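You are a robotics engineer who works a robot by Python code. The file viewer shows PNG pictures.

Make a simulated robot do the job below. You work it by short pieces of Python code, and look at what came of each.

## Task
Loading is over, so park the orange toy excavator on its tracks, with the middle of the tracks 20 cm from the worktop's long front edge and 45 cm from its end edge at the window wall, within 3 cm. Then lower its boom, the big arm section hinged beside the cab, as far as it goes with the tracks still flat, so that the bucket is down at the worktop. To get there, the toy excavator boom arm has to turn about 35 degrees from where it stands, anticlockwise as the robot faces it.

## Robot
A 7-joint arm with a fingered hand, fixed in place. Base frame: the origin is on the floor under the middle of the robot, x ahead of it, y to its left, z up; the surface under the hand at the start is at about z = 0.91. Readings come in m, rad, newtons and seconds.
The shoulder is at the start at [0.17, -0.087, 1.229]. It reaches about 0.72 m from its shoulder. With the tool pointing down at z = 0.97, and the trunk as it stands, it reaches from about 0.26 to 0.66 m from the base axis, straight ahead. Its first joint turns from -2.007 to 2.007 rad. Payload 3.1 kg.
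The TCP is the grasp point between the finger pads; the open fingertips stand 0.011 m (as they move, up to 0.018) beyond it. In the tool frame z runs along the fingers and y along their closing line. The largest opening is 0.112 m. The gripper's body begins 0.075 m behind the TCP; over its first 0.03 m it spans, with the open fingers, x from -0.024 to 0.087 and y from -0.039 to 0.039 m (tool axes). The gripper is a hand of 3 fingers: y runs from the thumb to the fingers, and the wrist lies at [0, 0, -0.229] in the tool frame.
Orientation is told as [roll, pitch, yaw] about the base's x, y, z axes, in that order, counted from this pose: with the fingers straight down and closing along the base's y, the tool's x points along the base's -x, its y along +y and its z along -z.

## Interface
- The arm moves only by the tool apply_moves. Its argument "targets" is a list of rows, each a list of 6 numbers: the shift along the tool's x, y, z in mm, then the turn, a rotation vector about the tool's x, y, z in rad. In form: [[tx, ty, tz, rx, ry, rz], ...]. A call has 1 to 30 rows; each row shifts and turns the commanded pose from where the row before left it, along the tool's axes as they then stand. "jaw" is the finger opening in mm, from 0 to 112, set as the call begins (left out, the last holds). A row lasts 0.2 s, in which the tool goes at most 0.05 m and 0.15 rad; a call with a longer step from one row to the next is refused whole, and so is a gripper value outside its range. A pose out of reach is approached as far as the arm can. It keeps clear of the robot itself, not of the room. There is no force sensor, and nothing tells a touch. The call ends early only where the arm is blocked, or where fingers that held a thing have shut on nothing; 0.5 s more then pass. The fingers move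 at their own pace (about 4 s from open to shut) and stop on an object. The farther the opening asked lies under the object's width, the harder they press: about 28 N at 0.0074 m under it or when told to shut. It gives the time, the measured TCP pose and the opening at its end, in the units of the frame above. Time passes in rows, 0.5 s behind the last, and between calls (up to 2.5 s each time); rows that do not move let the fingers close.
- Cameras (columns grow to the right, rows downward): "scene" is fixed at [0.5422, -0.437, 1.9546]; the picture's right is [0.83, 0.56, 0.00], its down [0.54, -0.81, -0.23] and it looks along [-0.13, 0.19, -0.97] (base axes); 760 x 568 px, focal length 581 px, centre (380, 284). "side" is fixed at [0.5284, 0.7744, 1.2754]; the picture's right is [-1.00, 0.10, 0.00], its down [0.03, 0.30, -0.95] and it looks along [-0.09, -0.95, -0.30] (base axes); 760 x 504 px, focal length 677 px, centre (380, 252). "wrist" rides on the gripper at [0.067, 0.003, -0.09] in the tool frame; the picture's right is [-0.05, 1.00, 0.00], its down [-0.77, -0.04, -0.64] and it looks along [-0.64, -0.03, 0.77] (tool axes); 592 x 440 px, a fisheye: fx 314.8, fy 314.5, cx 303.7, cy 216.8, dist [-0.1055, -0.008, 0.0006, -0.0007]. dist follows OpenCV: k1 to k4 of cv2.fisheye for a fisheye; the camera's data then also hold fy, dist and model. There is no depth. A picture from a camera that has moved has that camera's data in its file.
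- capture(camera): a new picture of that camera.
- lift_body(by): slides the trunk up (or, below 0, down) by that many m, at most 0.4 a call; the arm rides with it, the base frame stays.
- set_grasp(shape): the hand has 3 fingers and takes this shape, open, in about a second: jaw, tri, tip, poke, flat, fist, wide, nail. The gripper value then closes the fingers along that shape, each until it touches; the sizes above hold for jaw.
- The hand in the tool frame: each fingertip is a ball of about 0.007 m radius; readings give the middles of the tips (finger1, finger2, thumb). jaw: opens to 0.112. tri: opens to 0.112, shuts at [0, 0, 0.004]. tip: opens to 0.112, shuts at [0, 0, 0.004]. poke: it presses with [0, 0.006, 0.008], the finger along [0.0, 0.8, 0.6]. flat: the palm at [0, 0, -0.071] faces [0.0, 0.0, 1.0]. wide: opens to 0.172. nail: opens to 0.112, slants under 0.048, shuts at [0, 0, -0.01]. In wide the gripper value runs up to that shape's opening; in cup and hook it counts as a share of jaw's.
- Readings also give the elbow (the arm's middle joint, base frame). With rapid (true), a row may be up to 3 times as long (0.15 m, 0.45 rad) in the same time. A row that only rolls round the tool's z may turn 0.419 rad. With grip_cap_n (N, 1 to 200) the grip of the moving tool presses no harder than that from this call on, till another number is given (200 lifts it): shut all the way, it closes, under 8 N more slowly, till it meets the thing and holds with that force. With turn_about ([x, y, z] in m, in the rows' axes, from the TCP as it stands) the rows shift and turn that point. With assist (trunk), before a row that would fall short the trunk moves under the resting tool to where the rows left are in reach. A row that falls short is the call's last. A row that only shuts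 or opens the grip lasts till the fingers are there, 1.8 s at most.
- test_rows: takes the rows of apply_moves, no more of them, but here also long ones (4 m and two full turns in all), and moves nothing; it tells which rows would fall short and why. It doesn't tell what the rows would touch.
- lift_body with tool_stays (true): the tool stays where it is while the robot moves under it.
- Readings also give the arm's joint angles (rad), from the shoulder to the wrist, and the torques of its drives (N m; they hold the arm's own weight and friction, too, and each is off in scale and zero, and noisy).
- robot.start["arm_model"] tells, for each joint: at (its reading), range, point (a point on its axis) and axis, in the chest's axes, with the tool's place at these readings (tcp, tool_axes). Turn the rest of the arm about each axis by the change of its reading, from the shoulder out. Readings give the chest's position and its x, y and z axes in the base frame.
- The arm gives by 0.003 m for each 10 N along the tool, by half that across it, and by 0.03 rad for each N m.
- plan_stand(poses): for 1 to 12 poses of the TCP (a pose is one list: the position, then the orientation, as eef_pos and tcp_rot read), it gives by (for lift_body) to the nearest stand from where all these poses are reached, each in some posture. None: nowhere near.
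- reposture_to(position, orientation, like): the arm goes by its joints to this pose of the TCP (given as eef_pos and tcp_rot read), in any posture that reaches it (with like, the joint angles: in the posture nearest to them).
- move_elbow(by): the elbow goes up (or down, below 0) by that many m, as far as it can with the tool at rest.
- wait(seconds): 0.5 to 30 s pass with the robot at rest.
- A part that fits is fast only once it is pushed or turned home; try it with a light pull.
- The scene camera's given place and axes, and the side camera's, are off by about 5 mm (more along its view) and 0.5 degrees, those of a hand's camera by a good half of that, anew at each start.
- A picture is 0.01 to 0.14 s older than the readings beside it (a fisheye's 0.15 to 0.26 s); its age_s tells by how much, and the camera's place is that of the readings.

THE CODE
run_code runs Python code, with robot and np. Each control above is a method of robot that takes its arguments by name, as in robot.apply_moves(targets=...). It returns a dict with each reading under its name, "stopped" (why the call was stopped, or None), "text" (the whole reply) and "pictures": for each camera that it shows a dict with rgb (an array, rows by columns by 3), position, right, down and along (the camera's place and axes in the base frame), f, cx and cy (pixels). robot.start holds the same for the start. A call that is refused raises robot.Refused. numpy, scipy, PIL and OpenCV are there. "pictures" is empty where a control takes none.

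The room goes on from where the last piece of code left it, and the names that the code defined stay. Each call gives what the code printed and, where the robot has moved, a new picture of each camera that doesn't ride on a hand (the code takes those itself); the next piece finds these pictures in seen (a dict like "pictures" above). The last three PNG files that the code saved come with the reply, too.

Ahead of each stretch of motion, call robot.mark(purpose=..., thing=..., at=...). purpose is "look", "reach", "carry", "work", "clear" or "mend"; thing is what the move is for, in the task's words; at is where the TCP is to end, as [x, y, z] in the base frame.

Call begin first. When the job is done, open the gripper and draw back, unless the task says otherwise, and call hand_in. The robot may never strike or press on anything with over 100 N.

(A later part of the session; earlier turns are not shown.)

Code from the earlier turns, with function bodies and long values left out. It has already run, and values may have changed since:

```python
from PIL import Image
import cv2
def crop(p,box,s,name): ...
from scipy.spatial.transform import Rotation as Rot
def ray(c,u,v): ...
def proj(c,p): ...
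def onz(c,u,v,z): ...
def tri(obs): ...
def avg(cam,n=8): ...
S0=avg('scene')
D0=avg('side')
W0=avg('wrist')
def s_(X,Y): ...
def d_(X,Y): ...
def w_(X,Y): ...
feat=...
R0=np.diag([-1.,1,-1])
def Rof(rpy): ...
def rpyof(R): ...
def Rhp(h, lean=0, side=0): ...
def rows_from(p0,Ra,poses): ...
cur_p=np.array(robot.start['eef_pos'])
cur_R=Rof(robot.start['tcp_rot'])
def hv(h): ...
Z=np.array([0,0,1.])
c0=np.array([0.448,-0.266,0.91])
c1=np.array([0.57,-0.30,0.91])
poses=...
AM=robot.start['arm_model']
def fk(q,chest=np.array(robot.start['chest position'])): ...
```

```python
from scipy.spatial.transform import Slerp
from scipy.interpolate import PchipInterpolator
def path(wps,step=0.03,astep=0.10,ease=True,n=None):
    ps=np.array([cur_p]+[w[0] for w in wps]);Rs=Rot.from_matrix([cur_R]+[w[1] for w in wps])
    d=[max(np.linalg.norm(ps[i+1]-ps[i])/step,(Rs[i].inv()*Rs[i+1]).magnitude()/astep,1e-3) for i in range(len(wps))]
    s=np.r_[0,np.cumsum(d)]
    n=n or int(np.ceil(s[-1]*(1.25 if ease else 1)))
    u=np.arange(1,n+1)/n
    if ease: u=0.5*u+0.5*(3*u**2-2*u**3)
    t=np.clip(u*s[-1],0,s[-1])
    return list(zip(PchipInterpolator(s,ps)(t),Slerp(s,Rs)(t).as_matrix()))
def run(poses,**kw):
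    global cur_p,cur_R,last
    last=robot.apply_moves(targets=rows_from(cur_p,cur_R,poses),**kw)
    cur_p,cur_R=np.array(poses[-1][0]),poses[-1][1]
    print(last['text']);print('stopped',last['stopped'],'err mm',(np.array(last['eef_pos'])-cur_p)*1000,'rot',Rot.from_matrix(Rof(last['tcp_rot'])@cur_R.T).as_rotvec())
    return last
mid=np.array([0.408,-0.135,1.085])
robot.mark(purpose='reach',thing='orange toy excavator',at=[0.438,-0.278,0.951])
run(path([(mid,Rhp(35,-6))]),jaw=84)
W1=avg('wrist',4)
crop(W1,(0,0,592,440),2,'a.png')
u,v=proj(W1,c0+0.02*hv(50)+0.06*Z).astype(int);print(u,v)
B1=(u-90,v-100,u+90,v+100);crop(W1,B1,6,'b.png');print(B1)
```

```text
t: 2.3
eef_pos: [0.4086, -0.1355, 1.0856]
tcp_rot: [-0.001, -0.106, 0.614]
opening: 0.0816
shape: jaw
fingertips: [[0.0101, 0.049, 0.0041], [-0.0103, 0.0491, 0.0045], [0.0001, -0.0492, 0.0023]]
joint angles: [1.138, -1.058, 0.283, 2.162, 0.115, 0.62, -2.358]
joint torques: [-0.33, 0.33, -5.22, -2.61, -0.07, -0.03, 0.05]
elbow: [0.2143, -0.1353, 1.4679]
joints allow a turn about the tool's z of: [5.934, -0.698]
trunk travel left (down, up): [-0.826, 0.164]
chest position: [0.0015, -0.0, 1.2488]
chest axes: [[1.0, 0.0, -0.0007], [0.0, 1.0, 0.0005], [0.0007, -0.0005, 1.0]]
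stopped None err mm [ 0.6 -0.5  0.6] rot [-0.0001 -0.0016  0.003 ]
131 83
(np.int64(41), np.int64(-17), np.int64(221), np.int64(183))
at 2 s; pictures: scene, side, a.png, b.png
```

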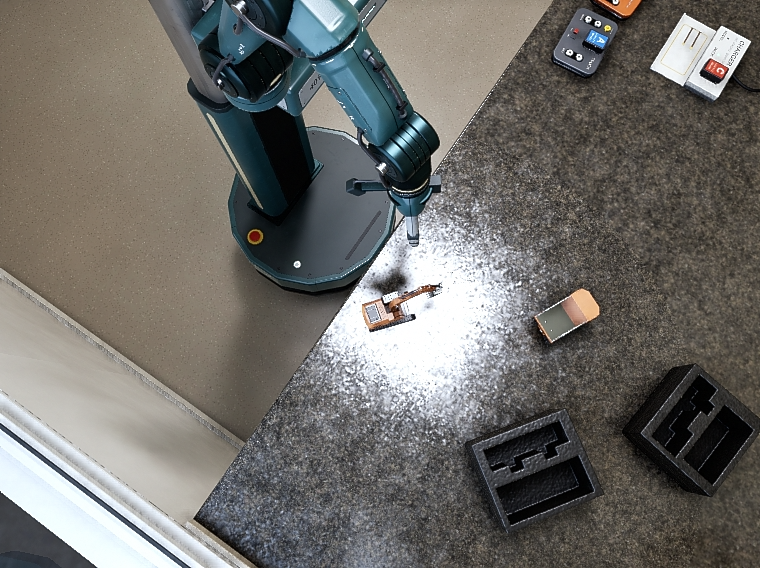

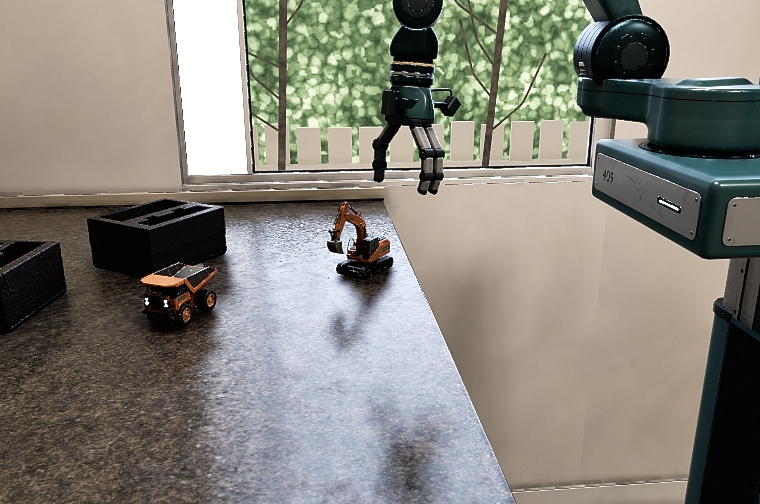

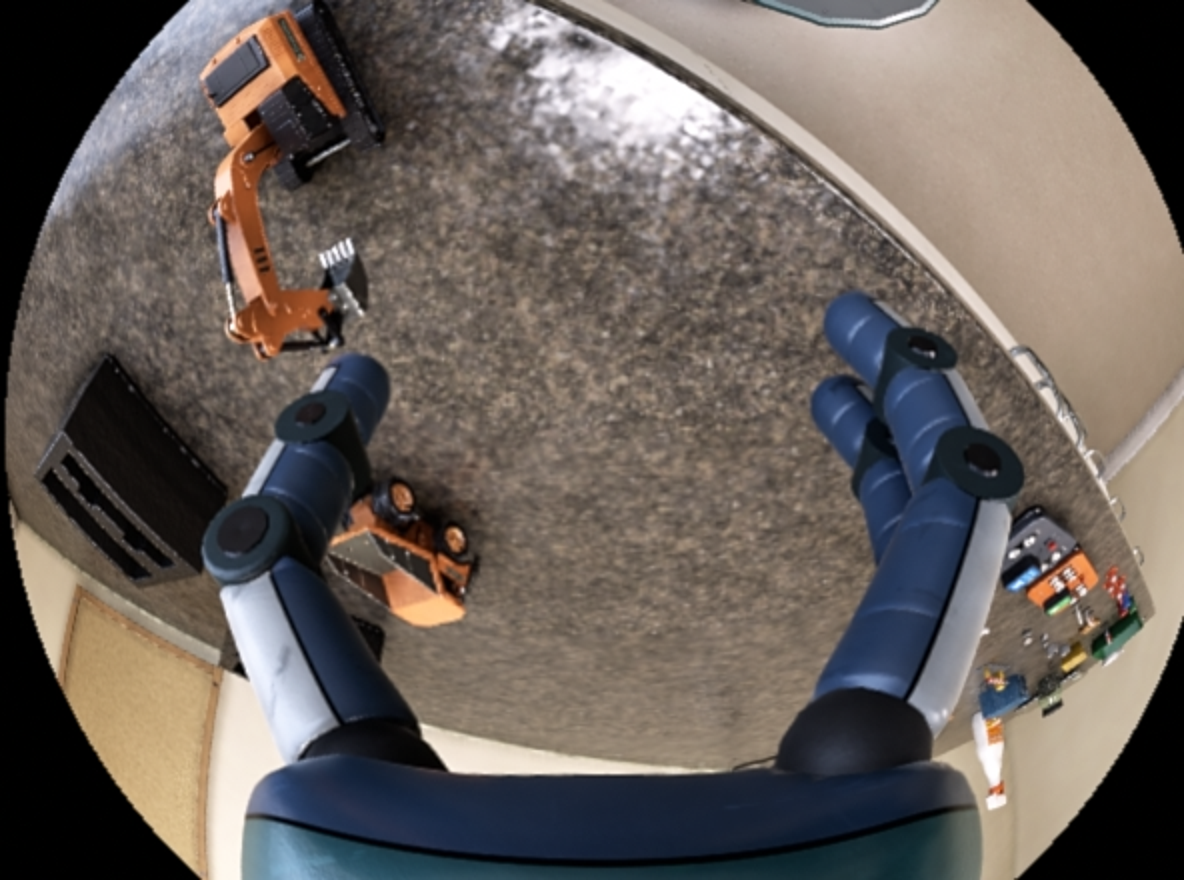

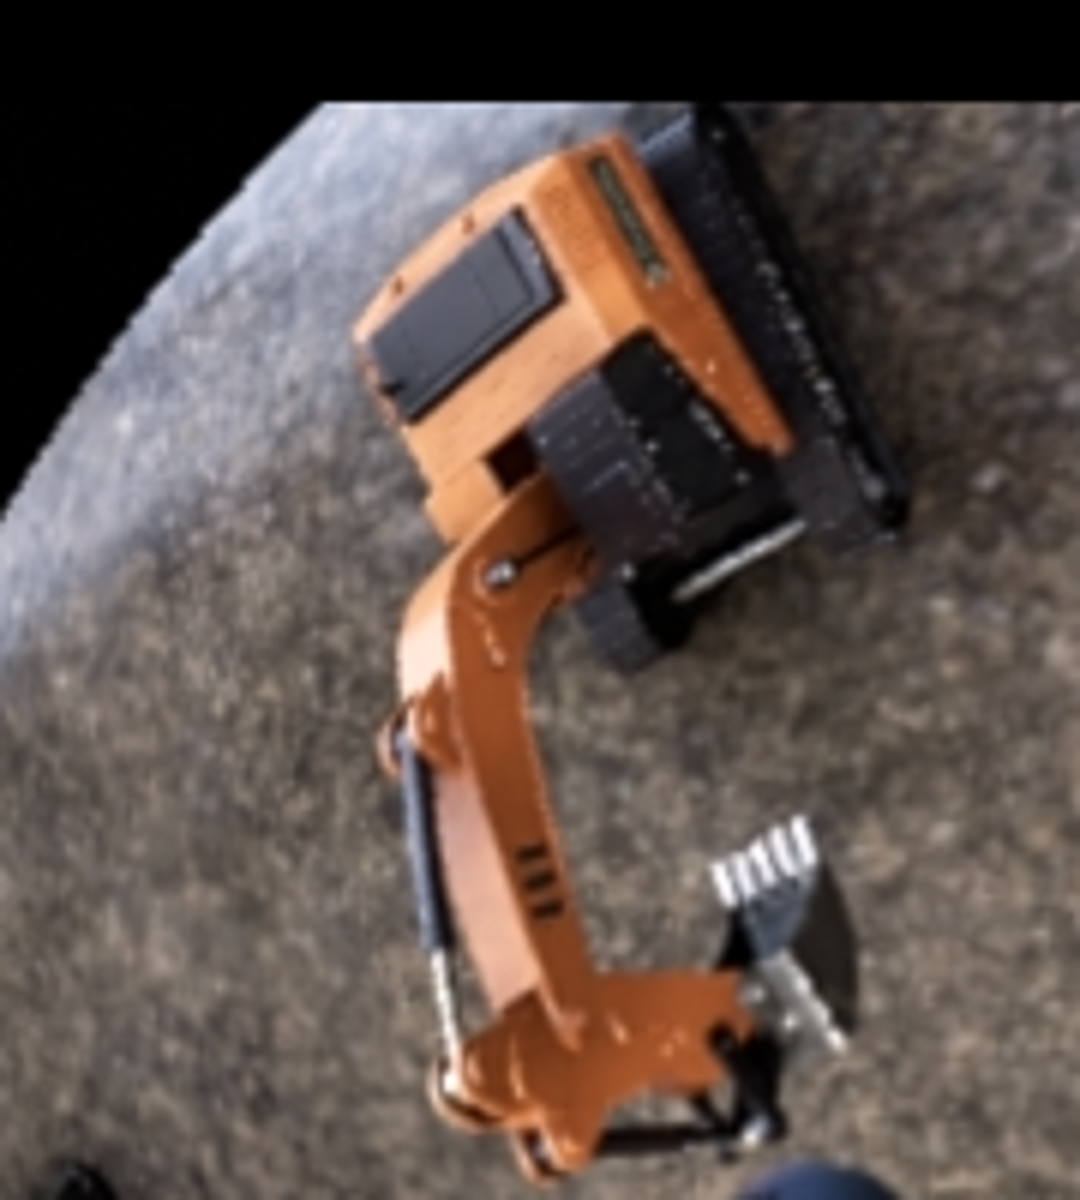

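```python
from PIL import ImageDraw
def rect(c,o,ax,ay,xr,yr,s=5,grid=10,gam=0.7):
    xs=np.arange(xr[0]*s,xr[1]*s)/s/1000;ys=np.arange(yr[1]*s,yr[0]*s,-1)/s/1000
    X,Y=np.meshgrid(xs,ys);Pw=o+X[...,None]*ax+Y[...,None]*ay
    uv=proj(c,Pw).astype(np.float32)-0.5
    im=cv2.remap(c['rgb'],uv[...,0],uv[...,1],cv2.INTER_CUBIC)
    im=(255*(im/255.)**gam).astype(np.uint8)
    im=Image.fromarray(im);d=ImageDraw.Draw(im,'RGBA')
    for x in range(int(np.ceil(xr[0]/grid))*grid,xr[1],grid):
        d.line([((x-xr[0])*s,0),((x-xr[0])*s,im.height)],fill=(0,255,0,130 if x==0 else 50));d.text(((x-xr[0])*s+2,2),str(x),fill=(255,0,0,255))
    for y in range(int(np.ceil(yr[0]/grid))*grid,yr[1],grid):
        d.line([(0,(yr[1]-y)*s),(im.width,(yr[1]-y)*s)],fill=(0,255,0,130 if y==0 else 50));d.text((2,(yr[1]-y)*s-11),str(y),fill=(255,0,0,255))
    return im
def stack(ims,name,cols=2):
    w=max(i.width for i in ims);h=max(i.height for i in ims);r=(len(ims)+cols-1)//cols
    o=Image.new('RGB',(w*cols,h*r))
    for k,i in enumerate(ims): o.paste(i,((k%cols)*w,(k//cols)*h))
    o.save(name)
def w1_(X,Y): return (W1,41+X/6,-17+Y/6)
feat={'knee pin':[w_(243,565),w1_(500,575),d_(520,352)],
'deck FL':[w_(485,350),w1_(793,447),d_(595,715)],
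'link end':[w_(595,885),w1_(760,1128),d_(228,410)],
'label rear':[w_(212,243),w1_(597,160),d_(785,570)],
'label front':[w_(305,290),w1_(660,280),d_(720,603)],
'hood FL':[w_(232,350),w1_(563,297),s_(275,345)],
'text':[w_(328,757),w1_(540,880),d_(415,282)],
'tooth L':[w_(610,620),w1_(802,818)],
}
f0=hv(50);l0=hv(140)
for k,o in feat.items():
    p,e=tri(o[:2]);p3,e3=tri(o);print(k,p,e,'loc',np.array([(p-c0)@f0,(p-c0)@l0,p[2]-.91])*1000,'| all',p3,e3)
stack([rect(c,c0+0.005*l0,f0,Z,(-55,115),(-10,135),4) for c in (W0,W1,D0)]+[rect(S0,c0+0.045*Z,f0,l0,(-55,115),(-70,70),4)],'a.png')
stack([rect(c,c0+0.024*l0,f0,Z,(-55,115),(-10,135),4) for c in (W0,W1,D0)]+[rect(S0,c0+0.015*Z,f0,l0,(-55,115),(-70,70),4)],'b.png')
```

```text
knee pin [ 0.4475 -0.2512  0.9891] [0.0003, 0.0003] loc [10.9599  9.902  79.1263] | all [ 0.4516 -0.2539  0.9878] [0.0036, 0.0029, 0.0062]
deck FL [ 0.4444 -0.2347  0.9331] [0.0001, 0.0001] loc [21.6853 22.9245 23.1492] | all [ 0.4448 -0.2342  0.9354] [0.0013, 0.0014, 0.0026]
link end [ 0.5025 -0.1914  0.9975] [0.0013, 0.0013] loc [92.1811  6.2047 87.5199] | all [ 0.503  -0.1915  0.9988] [0.0002, 0.0025, 0.0024]
label rear [ 0.4072 -0.2826  0.9452] [0.0003, 0.0003] loc [-38.9715  20.5906  35.169 ] | all [ 0.4089 -0.2845  0.9433] [0.0017, 0.0011, 0.0025]
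label front [ 0.4219 -0.2628  0.9444] [0.0007, 0.0007] loc [-14.3266  22.013   34.4043] | all [ 0.4227 -0.263   0.9448] [0.0016, 0.0002, 0.0018]
hood FL [ 0.4234 -0.2715  0.9578] [0.0006, 0.0006] loc [-19.9895  15.2788  47.8403] | all [ 0.4238 -0.2729  0.9562] [0.0004, 0.001, 0.0006]
text [ 0.4712 -0.2266  1.0079] [0.0002, 0.0002] loc [45.0994  7.6033 97.9148] | all [ 0.4726 -0.2272  1.0082] [0.0013, 0.0015, 0.0028]
tooth L [ 0.4843 -0.2059  0.9567] [0.0, 0.0] loc [69.3114 10.828  46.6546] | all [ 0.4843 -0.2059  0.9567] [0.0, 0.0]
at 2 s; pictures: a.png, b.png
```

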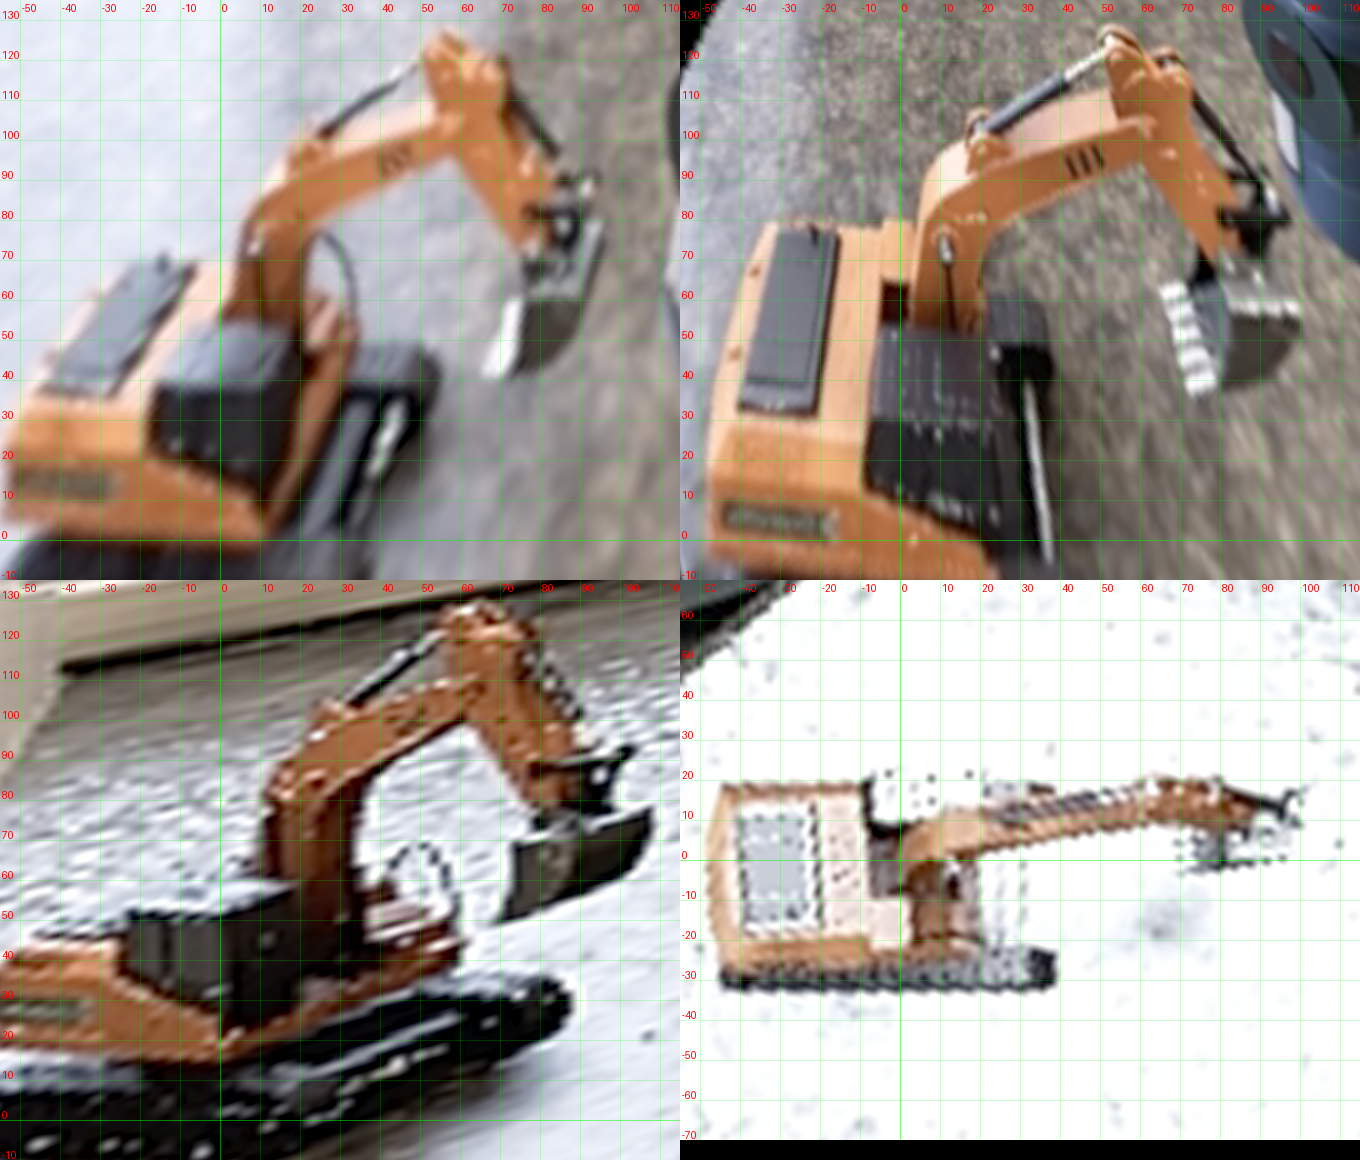

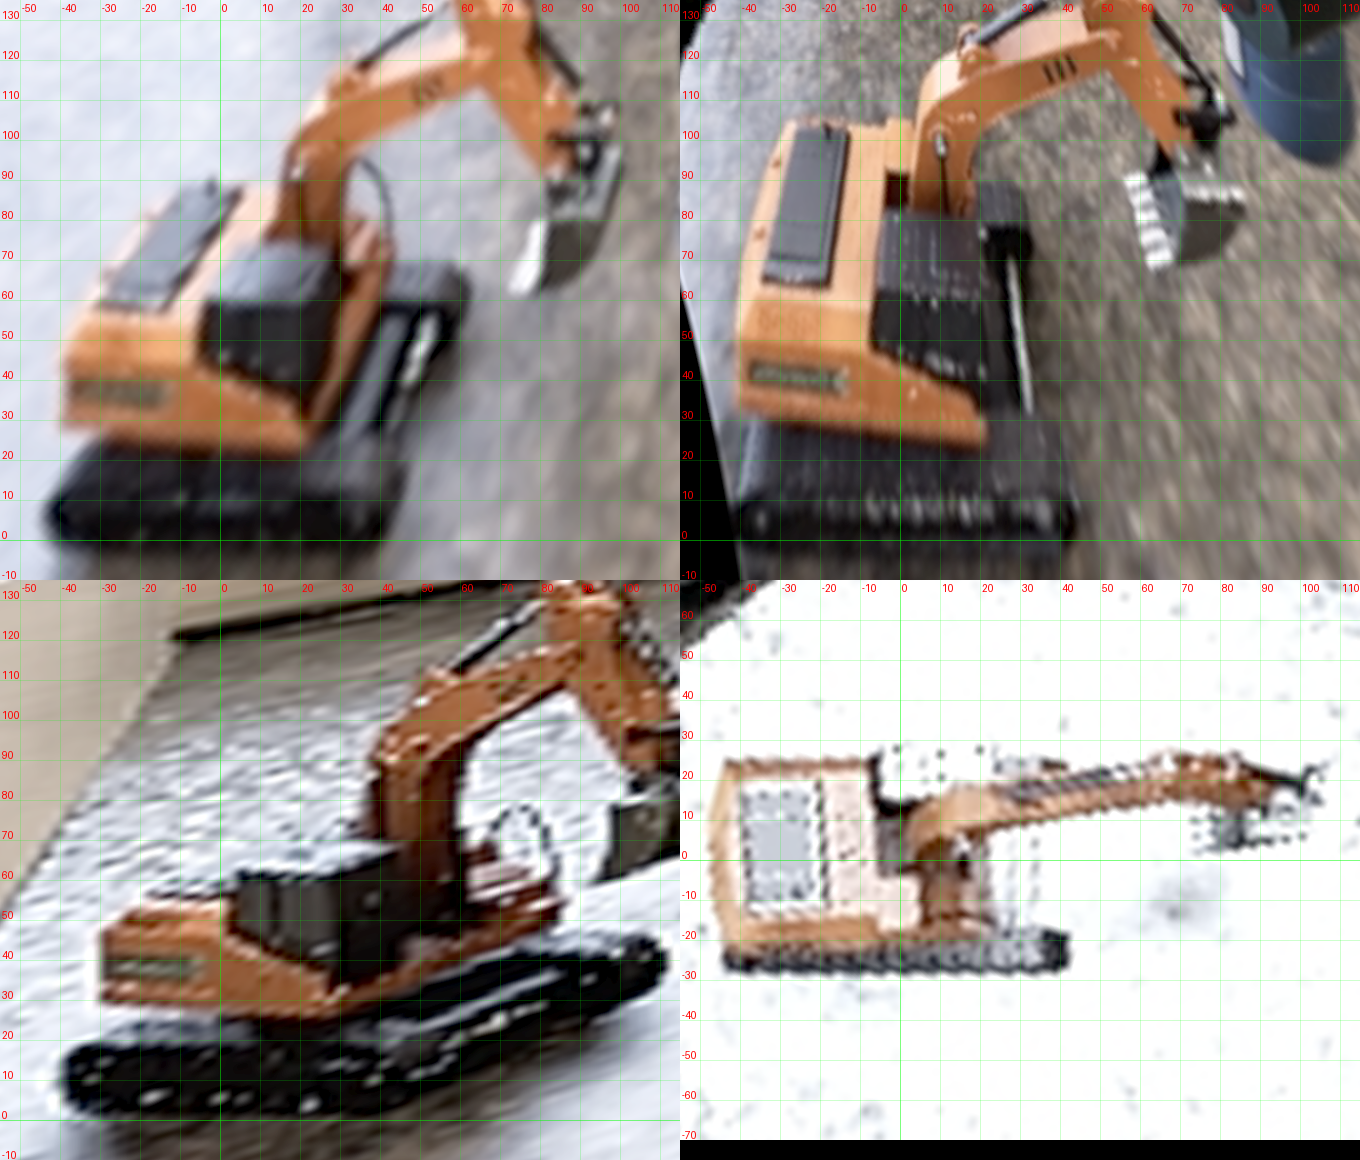

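```python
def L(c,h,f,l,z): return c+(f*hv(h)+l*hv(h+90)+z*Z)/1000
robot.mark(purpose='reach',thing='orange toy excavator',at=[float(x) for x in L(c0,50,-15,0,38)])
run(path([(L(c0,50,-12,22,150),Rhp(48,-6)),(L(c0,50,-20,0,88),Rhp(50,-6))],step=0.025))
W2=avg('wrist',4)
crop(W2,(0,0,592,440),2,'a.png')
stack([rect(W2,c0+z/1000*Z,f0,l0,(-55,85),(-50,50),5) for z in (15,42,48,100)],'b.png')
```

```text
t: 5.5
eef_pos: [0.4346, -0.2814, 0.9994]
tcp_rot: [-0.001, -0.102, 0.879]
opening: 0.0816
shape: jaw
fingertips: [[0.0101, 0.049, 0.0041], [-0.0103, 0.0491, 0.0045], [0.0001, -0.0492, 0.0023]]
joint angles: [1.424, -0.984, 0.857, 1.571, 0.152, 0.691, -3.005]
joint torques: [0.5, -0.19, -8.53, -2.19, -0.03, -0.04, 0.07]
elbow: [0.2626, -0.2253, 1.3763]
joints allow a turn about the tool's z of: [6.283, 0.0]
trunk travel left (down, up): [-0.826, 0.164]
chest position: [0.0005, -0.0011, 1.2484]
chest axes: [[1.0, 0.0, -0.0008], [0.0, 1.0, 0.001], [0.0008, -0.001, 1.0]]
stopped None err mm [-0.5442 -0.0791  1.4   ] rot [-0.0027  0.001   0.0062]
at 6 s; pictures: scene, side, a.png, b.png
```

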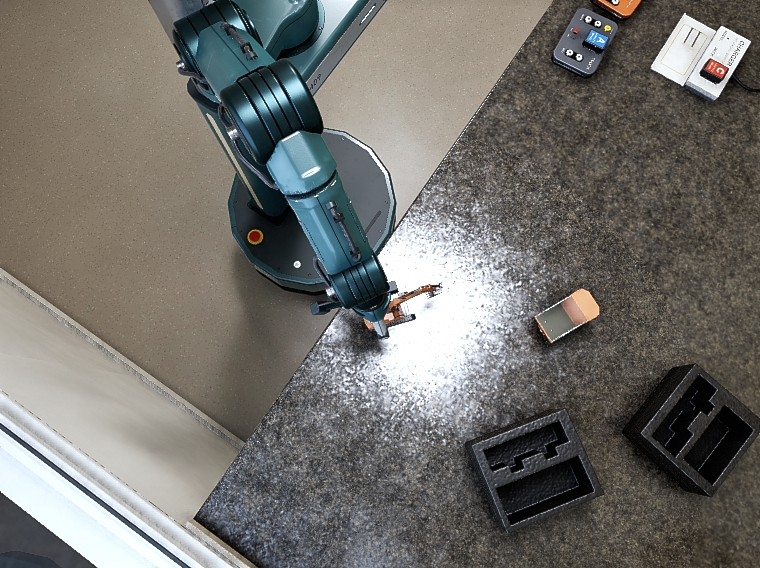

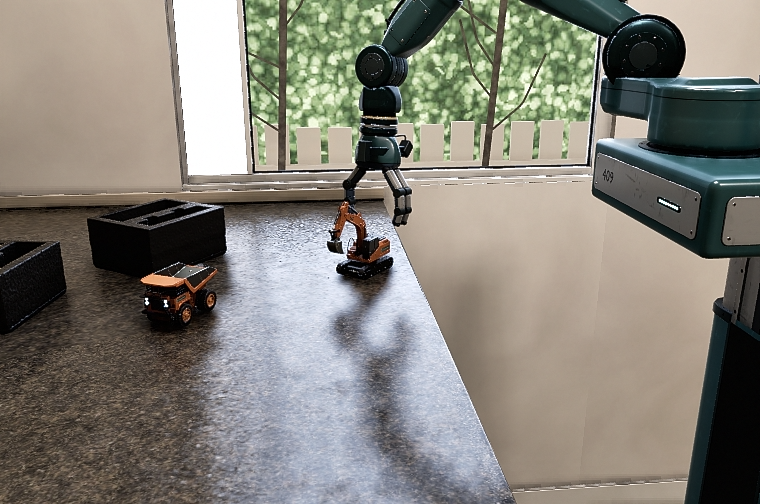

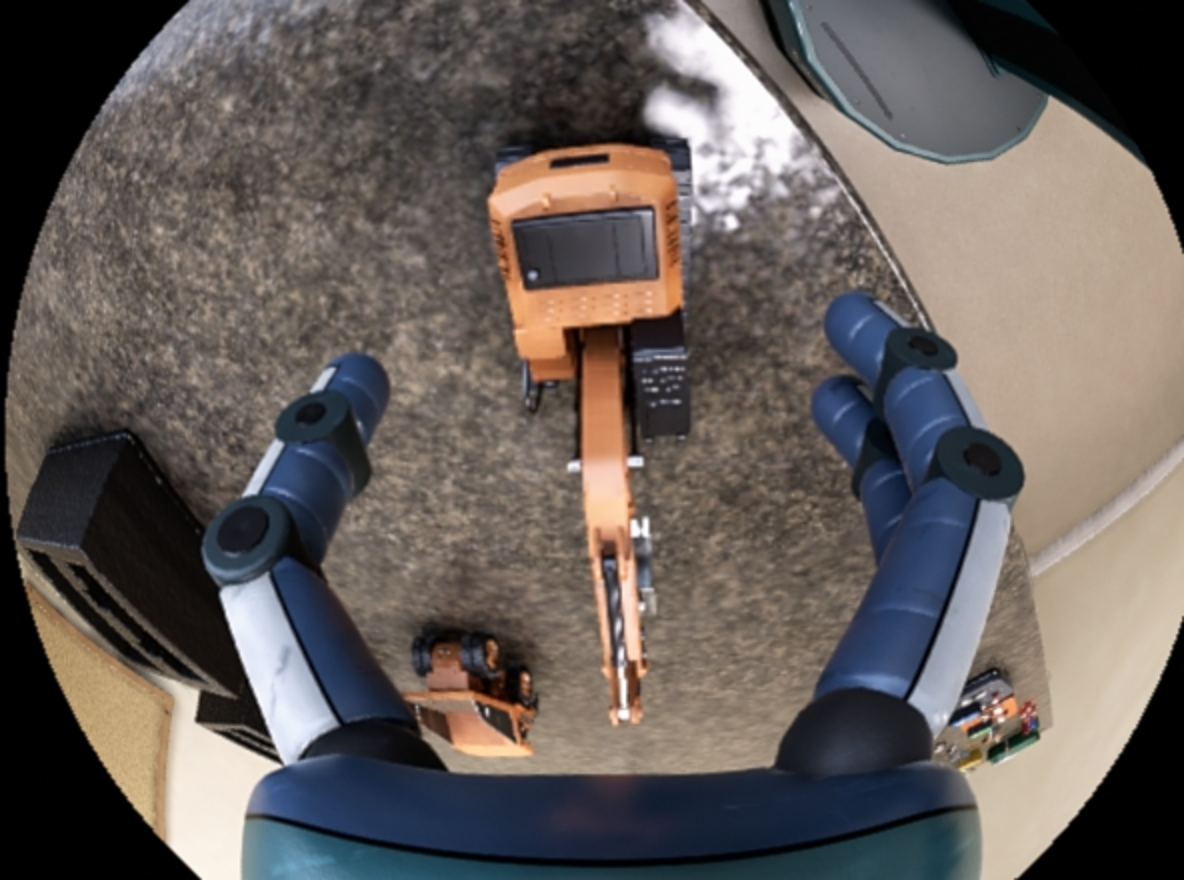

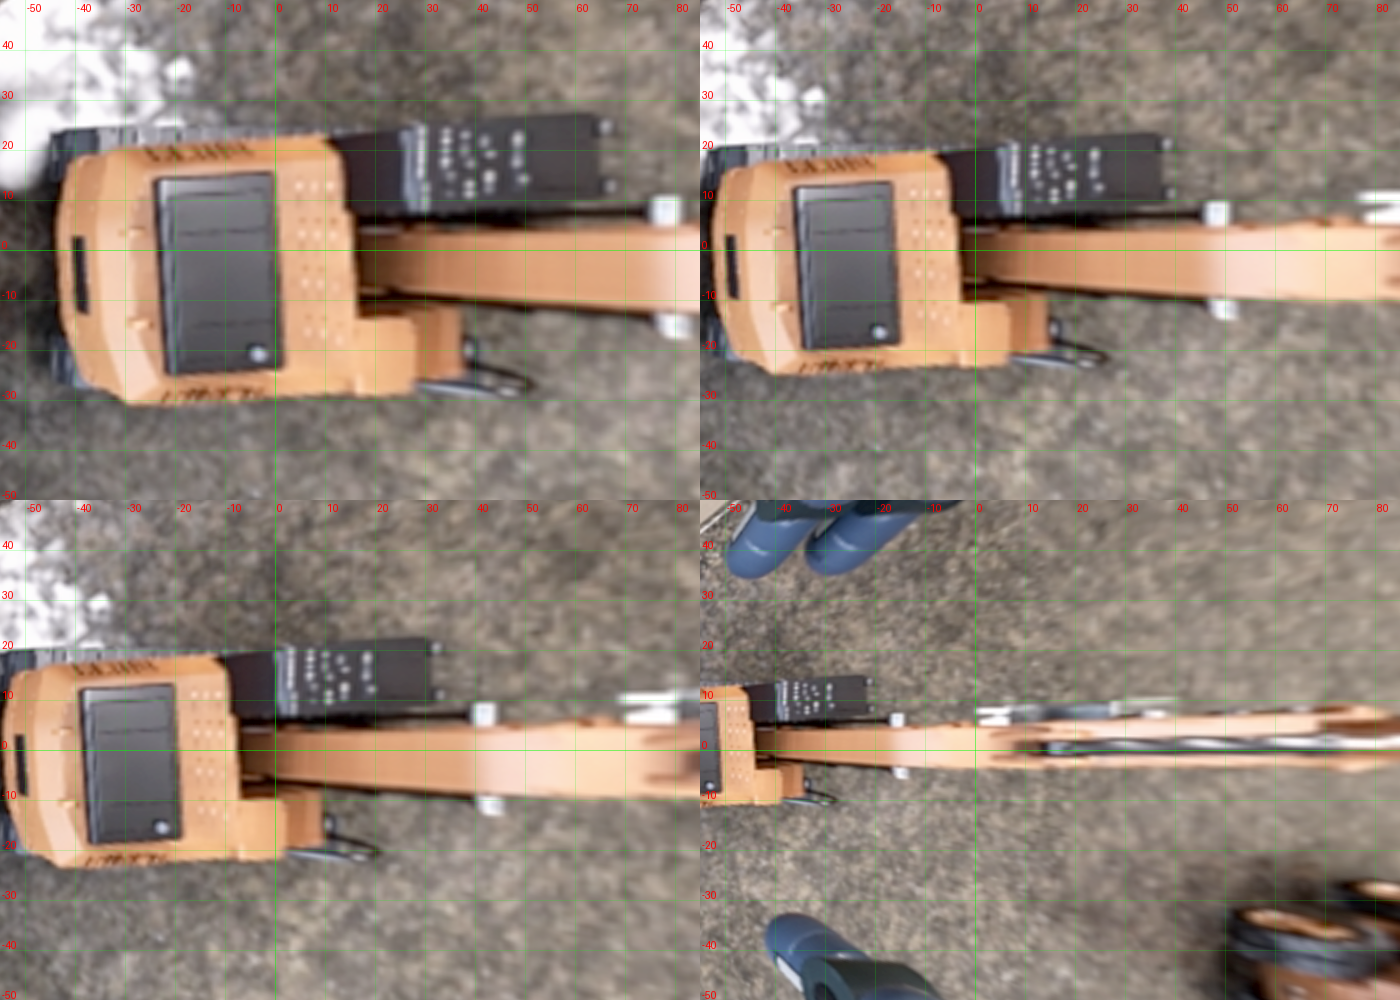

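```python
def w2_(X,Y): return (W2,X/2,Y/2)
for k,o in {'hood FL':[w_(232,350),w1_(563,297),w2_(658,278)],'hood RL':[w1_(520,205),w2_(653,206)],'knee':[w_(243,565),w1_(500,575),w2_(641,462)]}.items():
    p,e=tri(o);print(k,p,e,'loc',np.array([(p-c0)@f0,(p-c0)@l0,p[2]-.91])*1000)
g=L(c0,50,-16,-1,38.5)
pp=path([(g,Rhp(51.5,-6))],step=0.013)
t=robot.test_rows(targets=rows_from(cur_p,cur_R,pp))['text'];print(t)
if t.startswith('every'):
    robot.mark(purpose='reach',thing='orange toy excavator',at=[float(x) for x in g])
    run(pp,jaw=68)
    run([(cur_p,cur_R)]*2,jaw=30,grip_cap_n=14)
    W3=avg('wrist',3);crop(W3,(0,0,592,440),2,'a.png')
    crop(avg('side',3),(300,160,430,300),7,'b.png')
```

```text
hood FL [ 0.4243 -0.2725  0.9566] [0.001, 0.0003, 0.0008] loc [-20.2215  13.9775  46.6104]
hood RL [ 0.4138 -0.2873  0.9554] [0.0003, 0.0003] loc [-38.3218  12.5126  45.3555]
knee [ 0.4485 -0.2529  0.9869] [0.0007, 0.0008, 0.0003] loc [10.3941  8.0049 76.914 ]
every row is in reach
fingertips at the last pose, as now bent (base frame): [[0.393, -0.257, 0.945], [0.405, -0.241, 0.947], [0.476, -0.31, 0.947]]
t: 7.0
eef_pos: [0.4362, -0.2793, 0.9499]
tcp_rot: [-0.003, -0.102, 0.9]
opening: 0.0673
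shape: jaw
fingertips: [[0.0098, 0.0405, 0.0046], [-0.0097, 0.0411, 0.0043], [-0.0006, -0.0413, 0.0039]]
joint angles: [1.569, -1.159, 1.079, 1.374, 0.157, 0.667, -3.002]
joint torques: [0.46, -0.49, -9.16, -2.05, 0.09, -0.05, 0.05]
elbow: [0.2636, -0.2282, 1.3339]
joints allow a turn about the tool's z of: [6.283, 0.0]
trunk travel left (down, up): [-0.826, 0.164]
chest position: [0.0006, -0.0011, 1.2502]
chest axes: [[1.0, 0.0, -0.0006], [0.0, 1.0, 0.001], [0.0006, -0.001, 1.0]]
stopped None err mm [-2.2814 -0.4005  1.4   ] rot [-0.004  -0.0006  0.0008]
t: 8.1
eef_pos: [0.4374, -0.2786, 0.9499]
tcp_rot: [-0.002, -0.104, 0.901]
opening: 0.0391
shape: jaw
fingertips: [[0.0101, 0.0251, 0.0042], [-0.0099, 0.0265, 0.0038], [-0.0007, -0.0271, 0.0024]]
joint angles: [1.569, -1.161, 1.077, 1.377, 0.159, 0.663, -3.0]
joint torques: [0.06, -0.17, -9.22, -2.28, 0.01, -0.05, 0.01]
elbow: [0.2636, -0.2282, 1.3339]
joints allow a turn about the tool's z of: [6.283, 0.0]
trunk travel left (down, up): [-0.826, 0.164]
chest position: [0.0009, -0.0012, 1.2501]
chest axes: [[1.0, 0.0, -0.0008], [0.0, 1.0, 0.0011], [0.0008, -0.0011, 1.0]]
stopped None err mm [-1.0814  0.2995  1.4   ] rot [-0.0018 -0.0011  0.0019]
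at 8 s; pictures: scene, side, a.png, b.png
```

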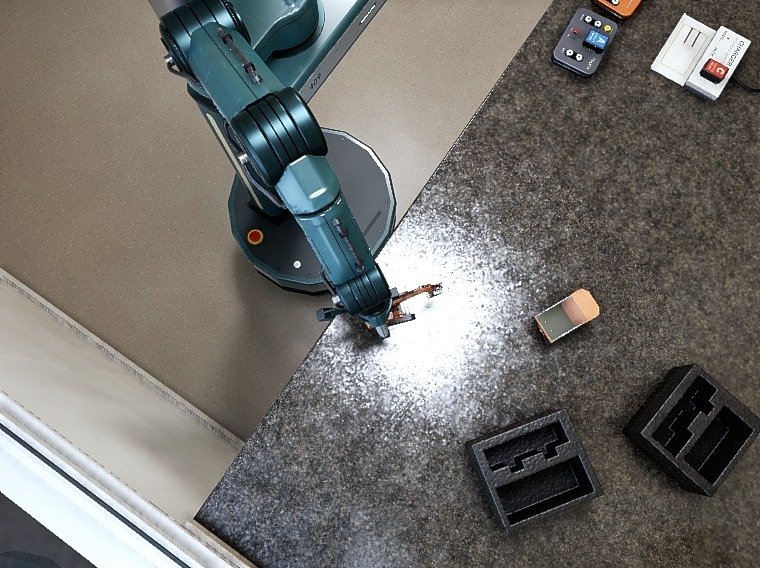

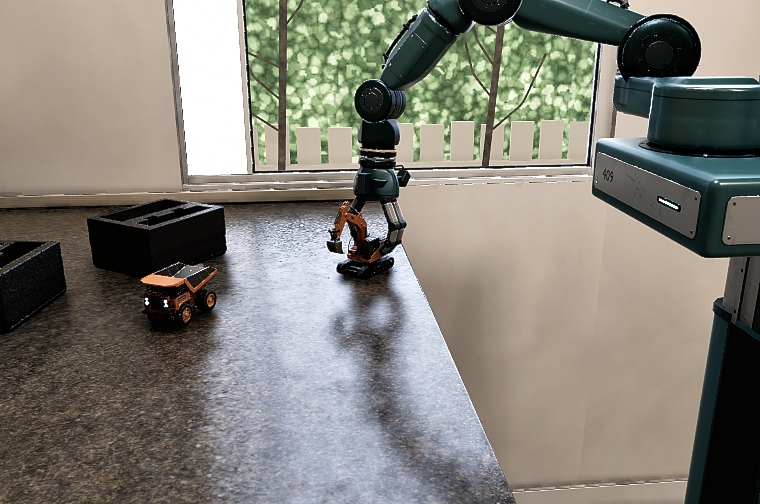

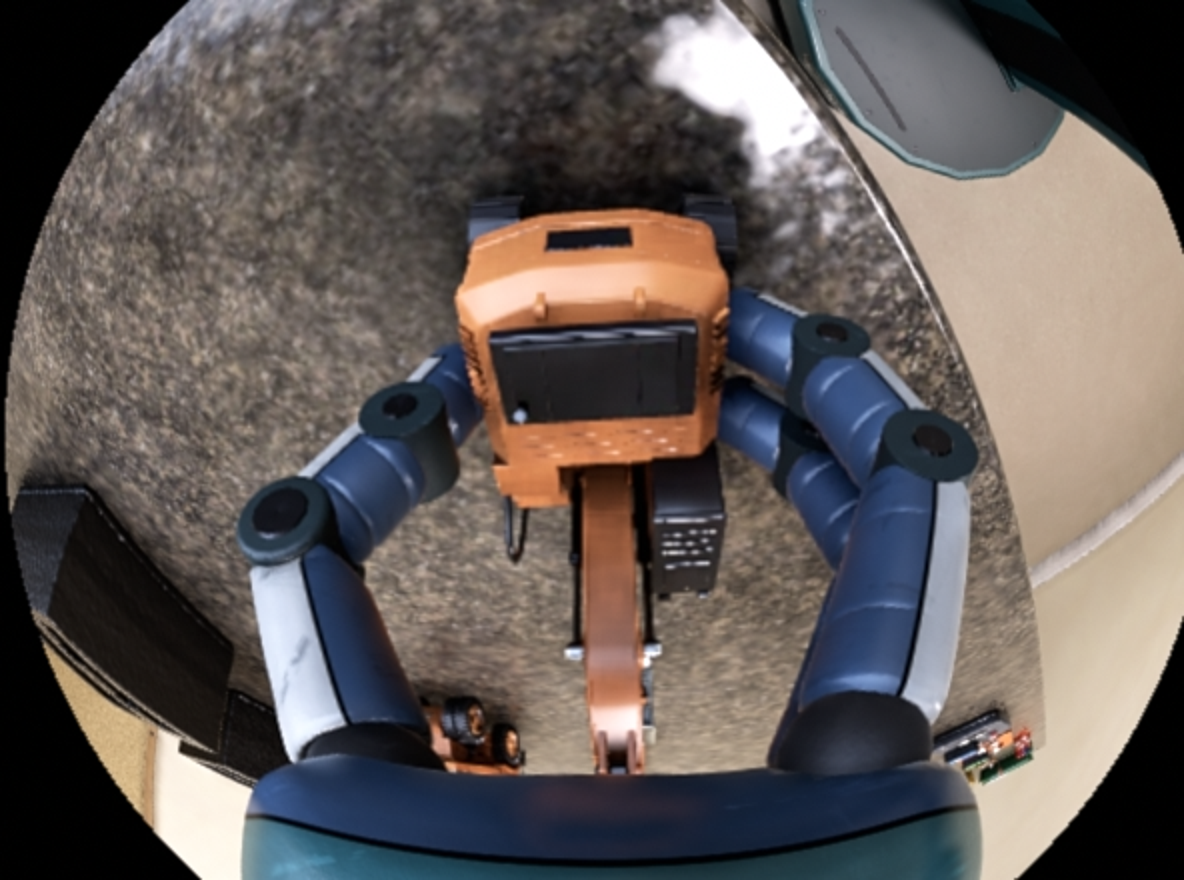

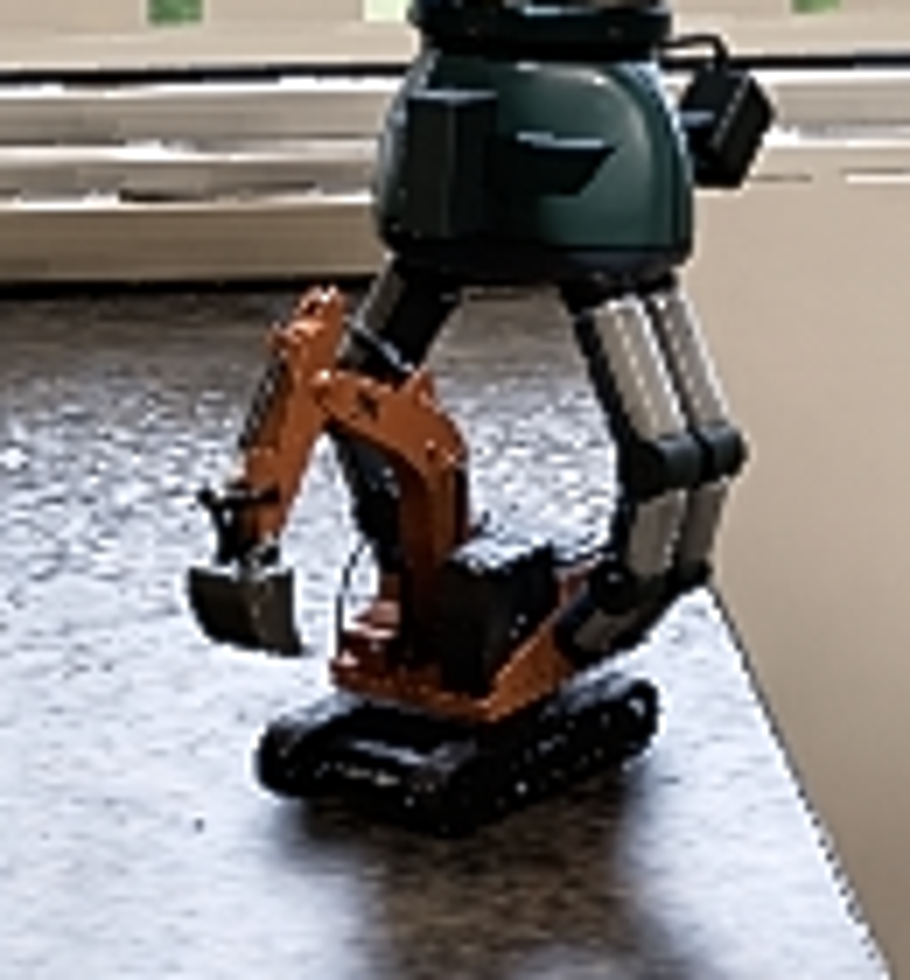

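```python
print('front edge',[onz(W3,X/2,Y/2,0.909) for X,Y in [(760,40),(940,290),(1030,540)]],[onz(W0,X/2,Y/2,0.909) for X,Y in [(600,77),(200,160)]])
Rz=Rot.from_euler('z',-5,degrees=True).as_matrix()
g1=c1+Rz@(g-c0);R1=Rz@cur_R;Rg=cur_R.copy()
pp=path([(g+0.018*Z+0.02*(g1-g),Rg),((g+g1)/2+0.032*Z,Rhp(48.5,-6)),(g1+0.018*Z-0.03*(g1-g),R1),(g1+0.006*Z,R1)],step=0.015)
t=robot.test_rows(targets=rows_from(cur_p,cur_R,pp+[(g1-0.002*Z,R1)]))['text'];print(t,len(pp))
if t.startswith('every'):
    robot.mark(purpose='carry',thing='orange toy excavator',at=[float(x) for x in g1])
    run(pp)
    W4=avg('wrist',3);crop(W4,(0,0,592,440),2,'a.png')
    D4=avg('side',3);crop(D4,(220,160,350,300),7,'b.png')
```

```text
front edge [array([ 0.3754, -0.3035,  0.909 ]), array([ 0.371 , -0.2234,  0.909 ]), array([ 0.3683, -0.0557,  0.909 ])] [array([0.3699, 0.0395, 0.909 ]), array([ 0.3656, -0.2391,  0.909 ])]
every row is in reach
fingertips at the last pose, as now bent (base frame): [[0.534, -0.302, 0.943], [0.547, -0.287, 0.945], [0.578, -0.331, 0.945]] 13
t: 11.2
eef_pos: [0.5577, -0.3121, 0.9556]
tcp_rot: [0.002, -0.103, 0.813]
opening: 0.0378
shape: jaw
fingertips: [[0.0101, 0.0251, 0.0042], [-0.0093, 0.0247, 0.0041], [-0.0007, -0.0271, 0.0024]]
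joint angles: [0.969, -0.482, 1.384, 0.67, 0.115, 1.065, -2.927]
joint torques: [0.52, -0.58, -11.03, -2.95, 0.03, -0.13, 0.09]
elbow: [0.3487, -0.2299, 1.2602]
joints allow a turn about the tool's z of: [6.109, 0.0]
trunk travel left (down, up): [-0.826, 0.164]
chest position: [0.0026, -0.0009, 1.2499]
chest axes: [[1.0, 0.0, -0.0017], [0.0, 1.0, 0.0011], [0.0017, -0.0011, 1.0]]
stopped None err mm [-1.6934 -0.0792  1.1   ] rot [0.0001 0.0026 0.0016]
at 11 s; pictures: scene, side, a.png, b.png
```

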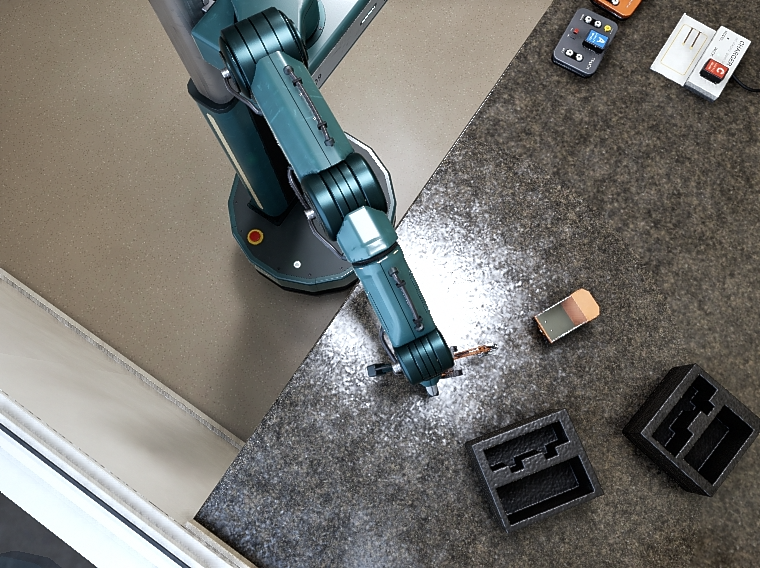

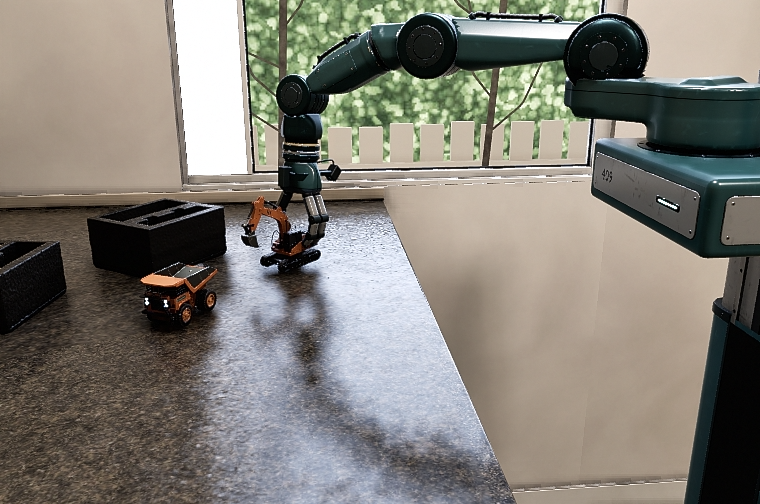

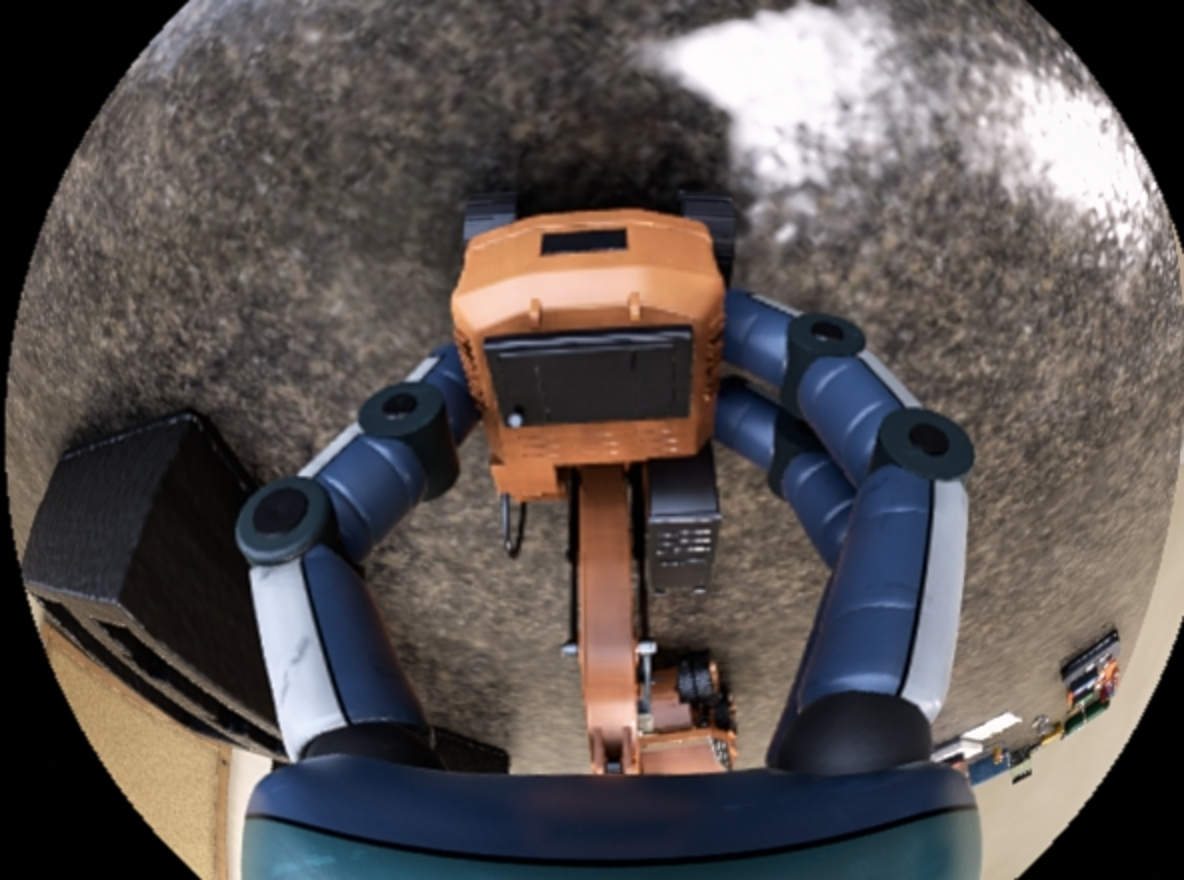

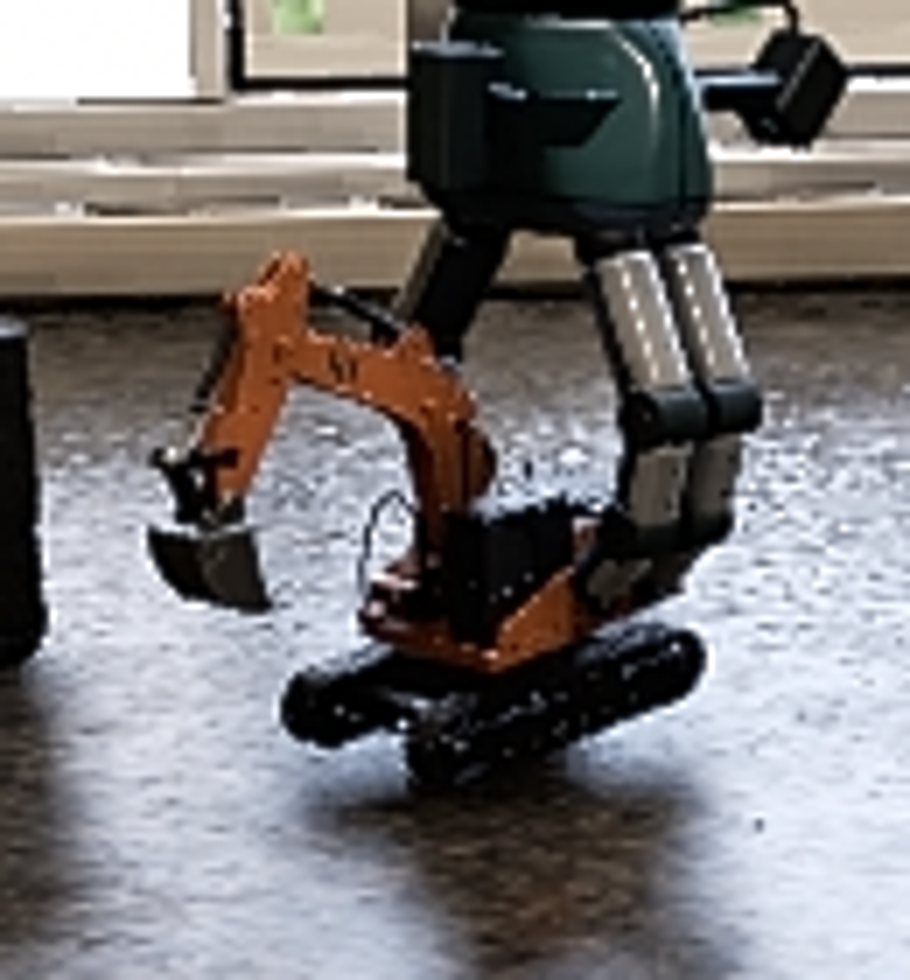

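```python
robot.mark(purpose='carry',thing='orange toy excavator',at=[float(x) for x in g1])
run([(g1+0.003*Z,R1),(g1+0.0005*Z,R1),(g1-0.001*Z,R1)])
robot.mark(purpose='clear',thing='orange toy excavator',at=[float(x) for x in g1])
run([(cur_p,cur_R)],jaw=58)
W5=avg('wrist',3);crop(W5,(0,0,592,440),2,'a.png')
D5=avg('side',6);crop(D5,(220,160,350,300),7,'b.png')
S5=avg('scene',3)
f1=hv(47);l1=hv(137)
stack([rect(D5,c1+0.005*l1,f1,Z,(-55,115),(-10,135),4),rect(W1,c0+0.005*hv(142.5),hv(52.5),Z,(-55,115),(-10,135),4),rect(W5,c1+0.046*Z,f1,l1,(-55,115),(-60,60),4),rect(W5,c1+0.077*Z,f1,l1,(-55,115),(-60,60),4)],'c.png')
```

```text
t: 12.1
eef_pos: [0.5587, -0.3137, 0.9503]
tcp_rot: [0.002, -0.103, 0.813]
opening: 0.0378
shape: jaw
fingertips: [[0.0101, 0.0251, 0.0042], [-0.0093, 0.0247, 0.0041], [-0.0007, -0.0271, 0.0024]]
joint angles: [0.951, -0.457, 1.41, 0.648, 0.115, 1.061, -2.934]
joint torques: [-0.15, 0.13, -10.58, -3.19, 0.05, -0.09, 0.01]
elbow: [0.3509, -0.2238, 1.2538]
joints allow a turn about the tool's z of: [6.109, 0.0]
trunk travel left (down, up): [-0.826, 0.164]
chest position: [0.0024, -0.0009, 1.2499]
chest axes: [[1.0, 0.0, -0.0016], [0.0, 1.0, 0.001], [0.0016, -0.001, 1.0]]
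stopped None err mm [-0.6934 -1.6792  2.8   ] rot [0.0001 0.0026 0.0016]
t: 13.3
eef_pos: [0.5593, -0.3131, 0.9493]
tcp_rot: [0.002, -0.103, 0.813]
opening: 0.0576
shape: jaw
fingertips: [[0.0102, 0.0347, 0.0043], [-0.0096, 0.0362, 0.0045], [0.0002, -0.0365, 0.003]]
joint angles: [0.953, -0.461, 1.408, 0.653, 0.115, 1.059, -2.932]
joint torques: [0.09, -0.09, -10.15, -2.98, -0.01, -0.03, 0.03]
elbow: [0.3509, -0.2238, 1.2538]
joints allow a turn about the tool's z of: [6.109, 0.0]
trunk travel left (down, up): [-0.826, 0.164]
chest position: [0.0024, -0.0008, 1.2499]
chest axes: [[1.0, 0.0, -0.0016], [0.0, 1.0, 0.001], [0.0016, -0.001, 1.0]]
stopped None err mm [-0.0934 -1.0792  1.8   ] rot [0.0001 0.0026 0.0016]
at 13 s; pictures: scene, side, a.png, b.png, c.png
```

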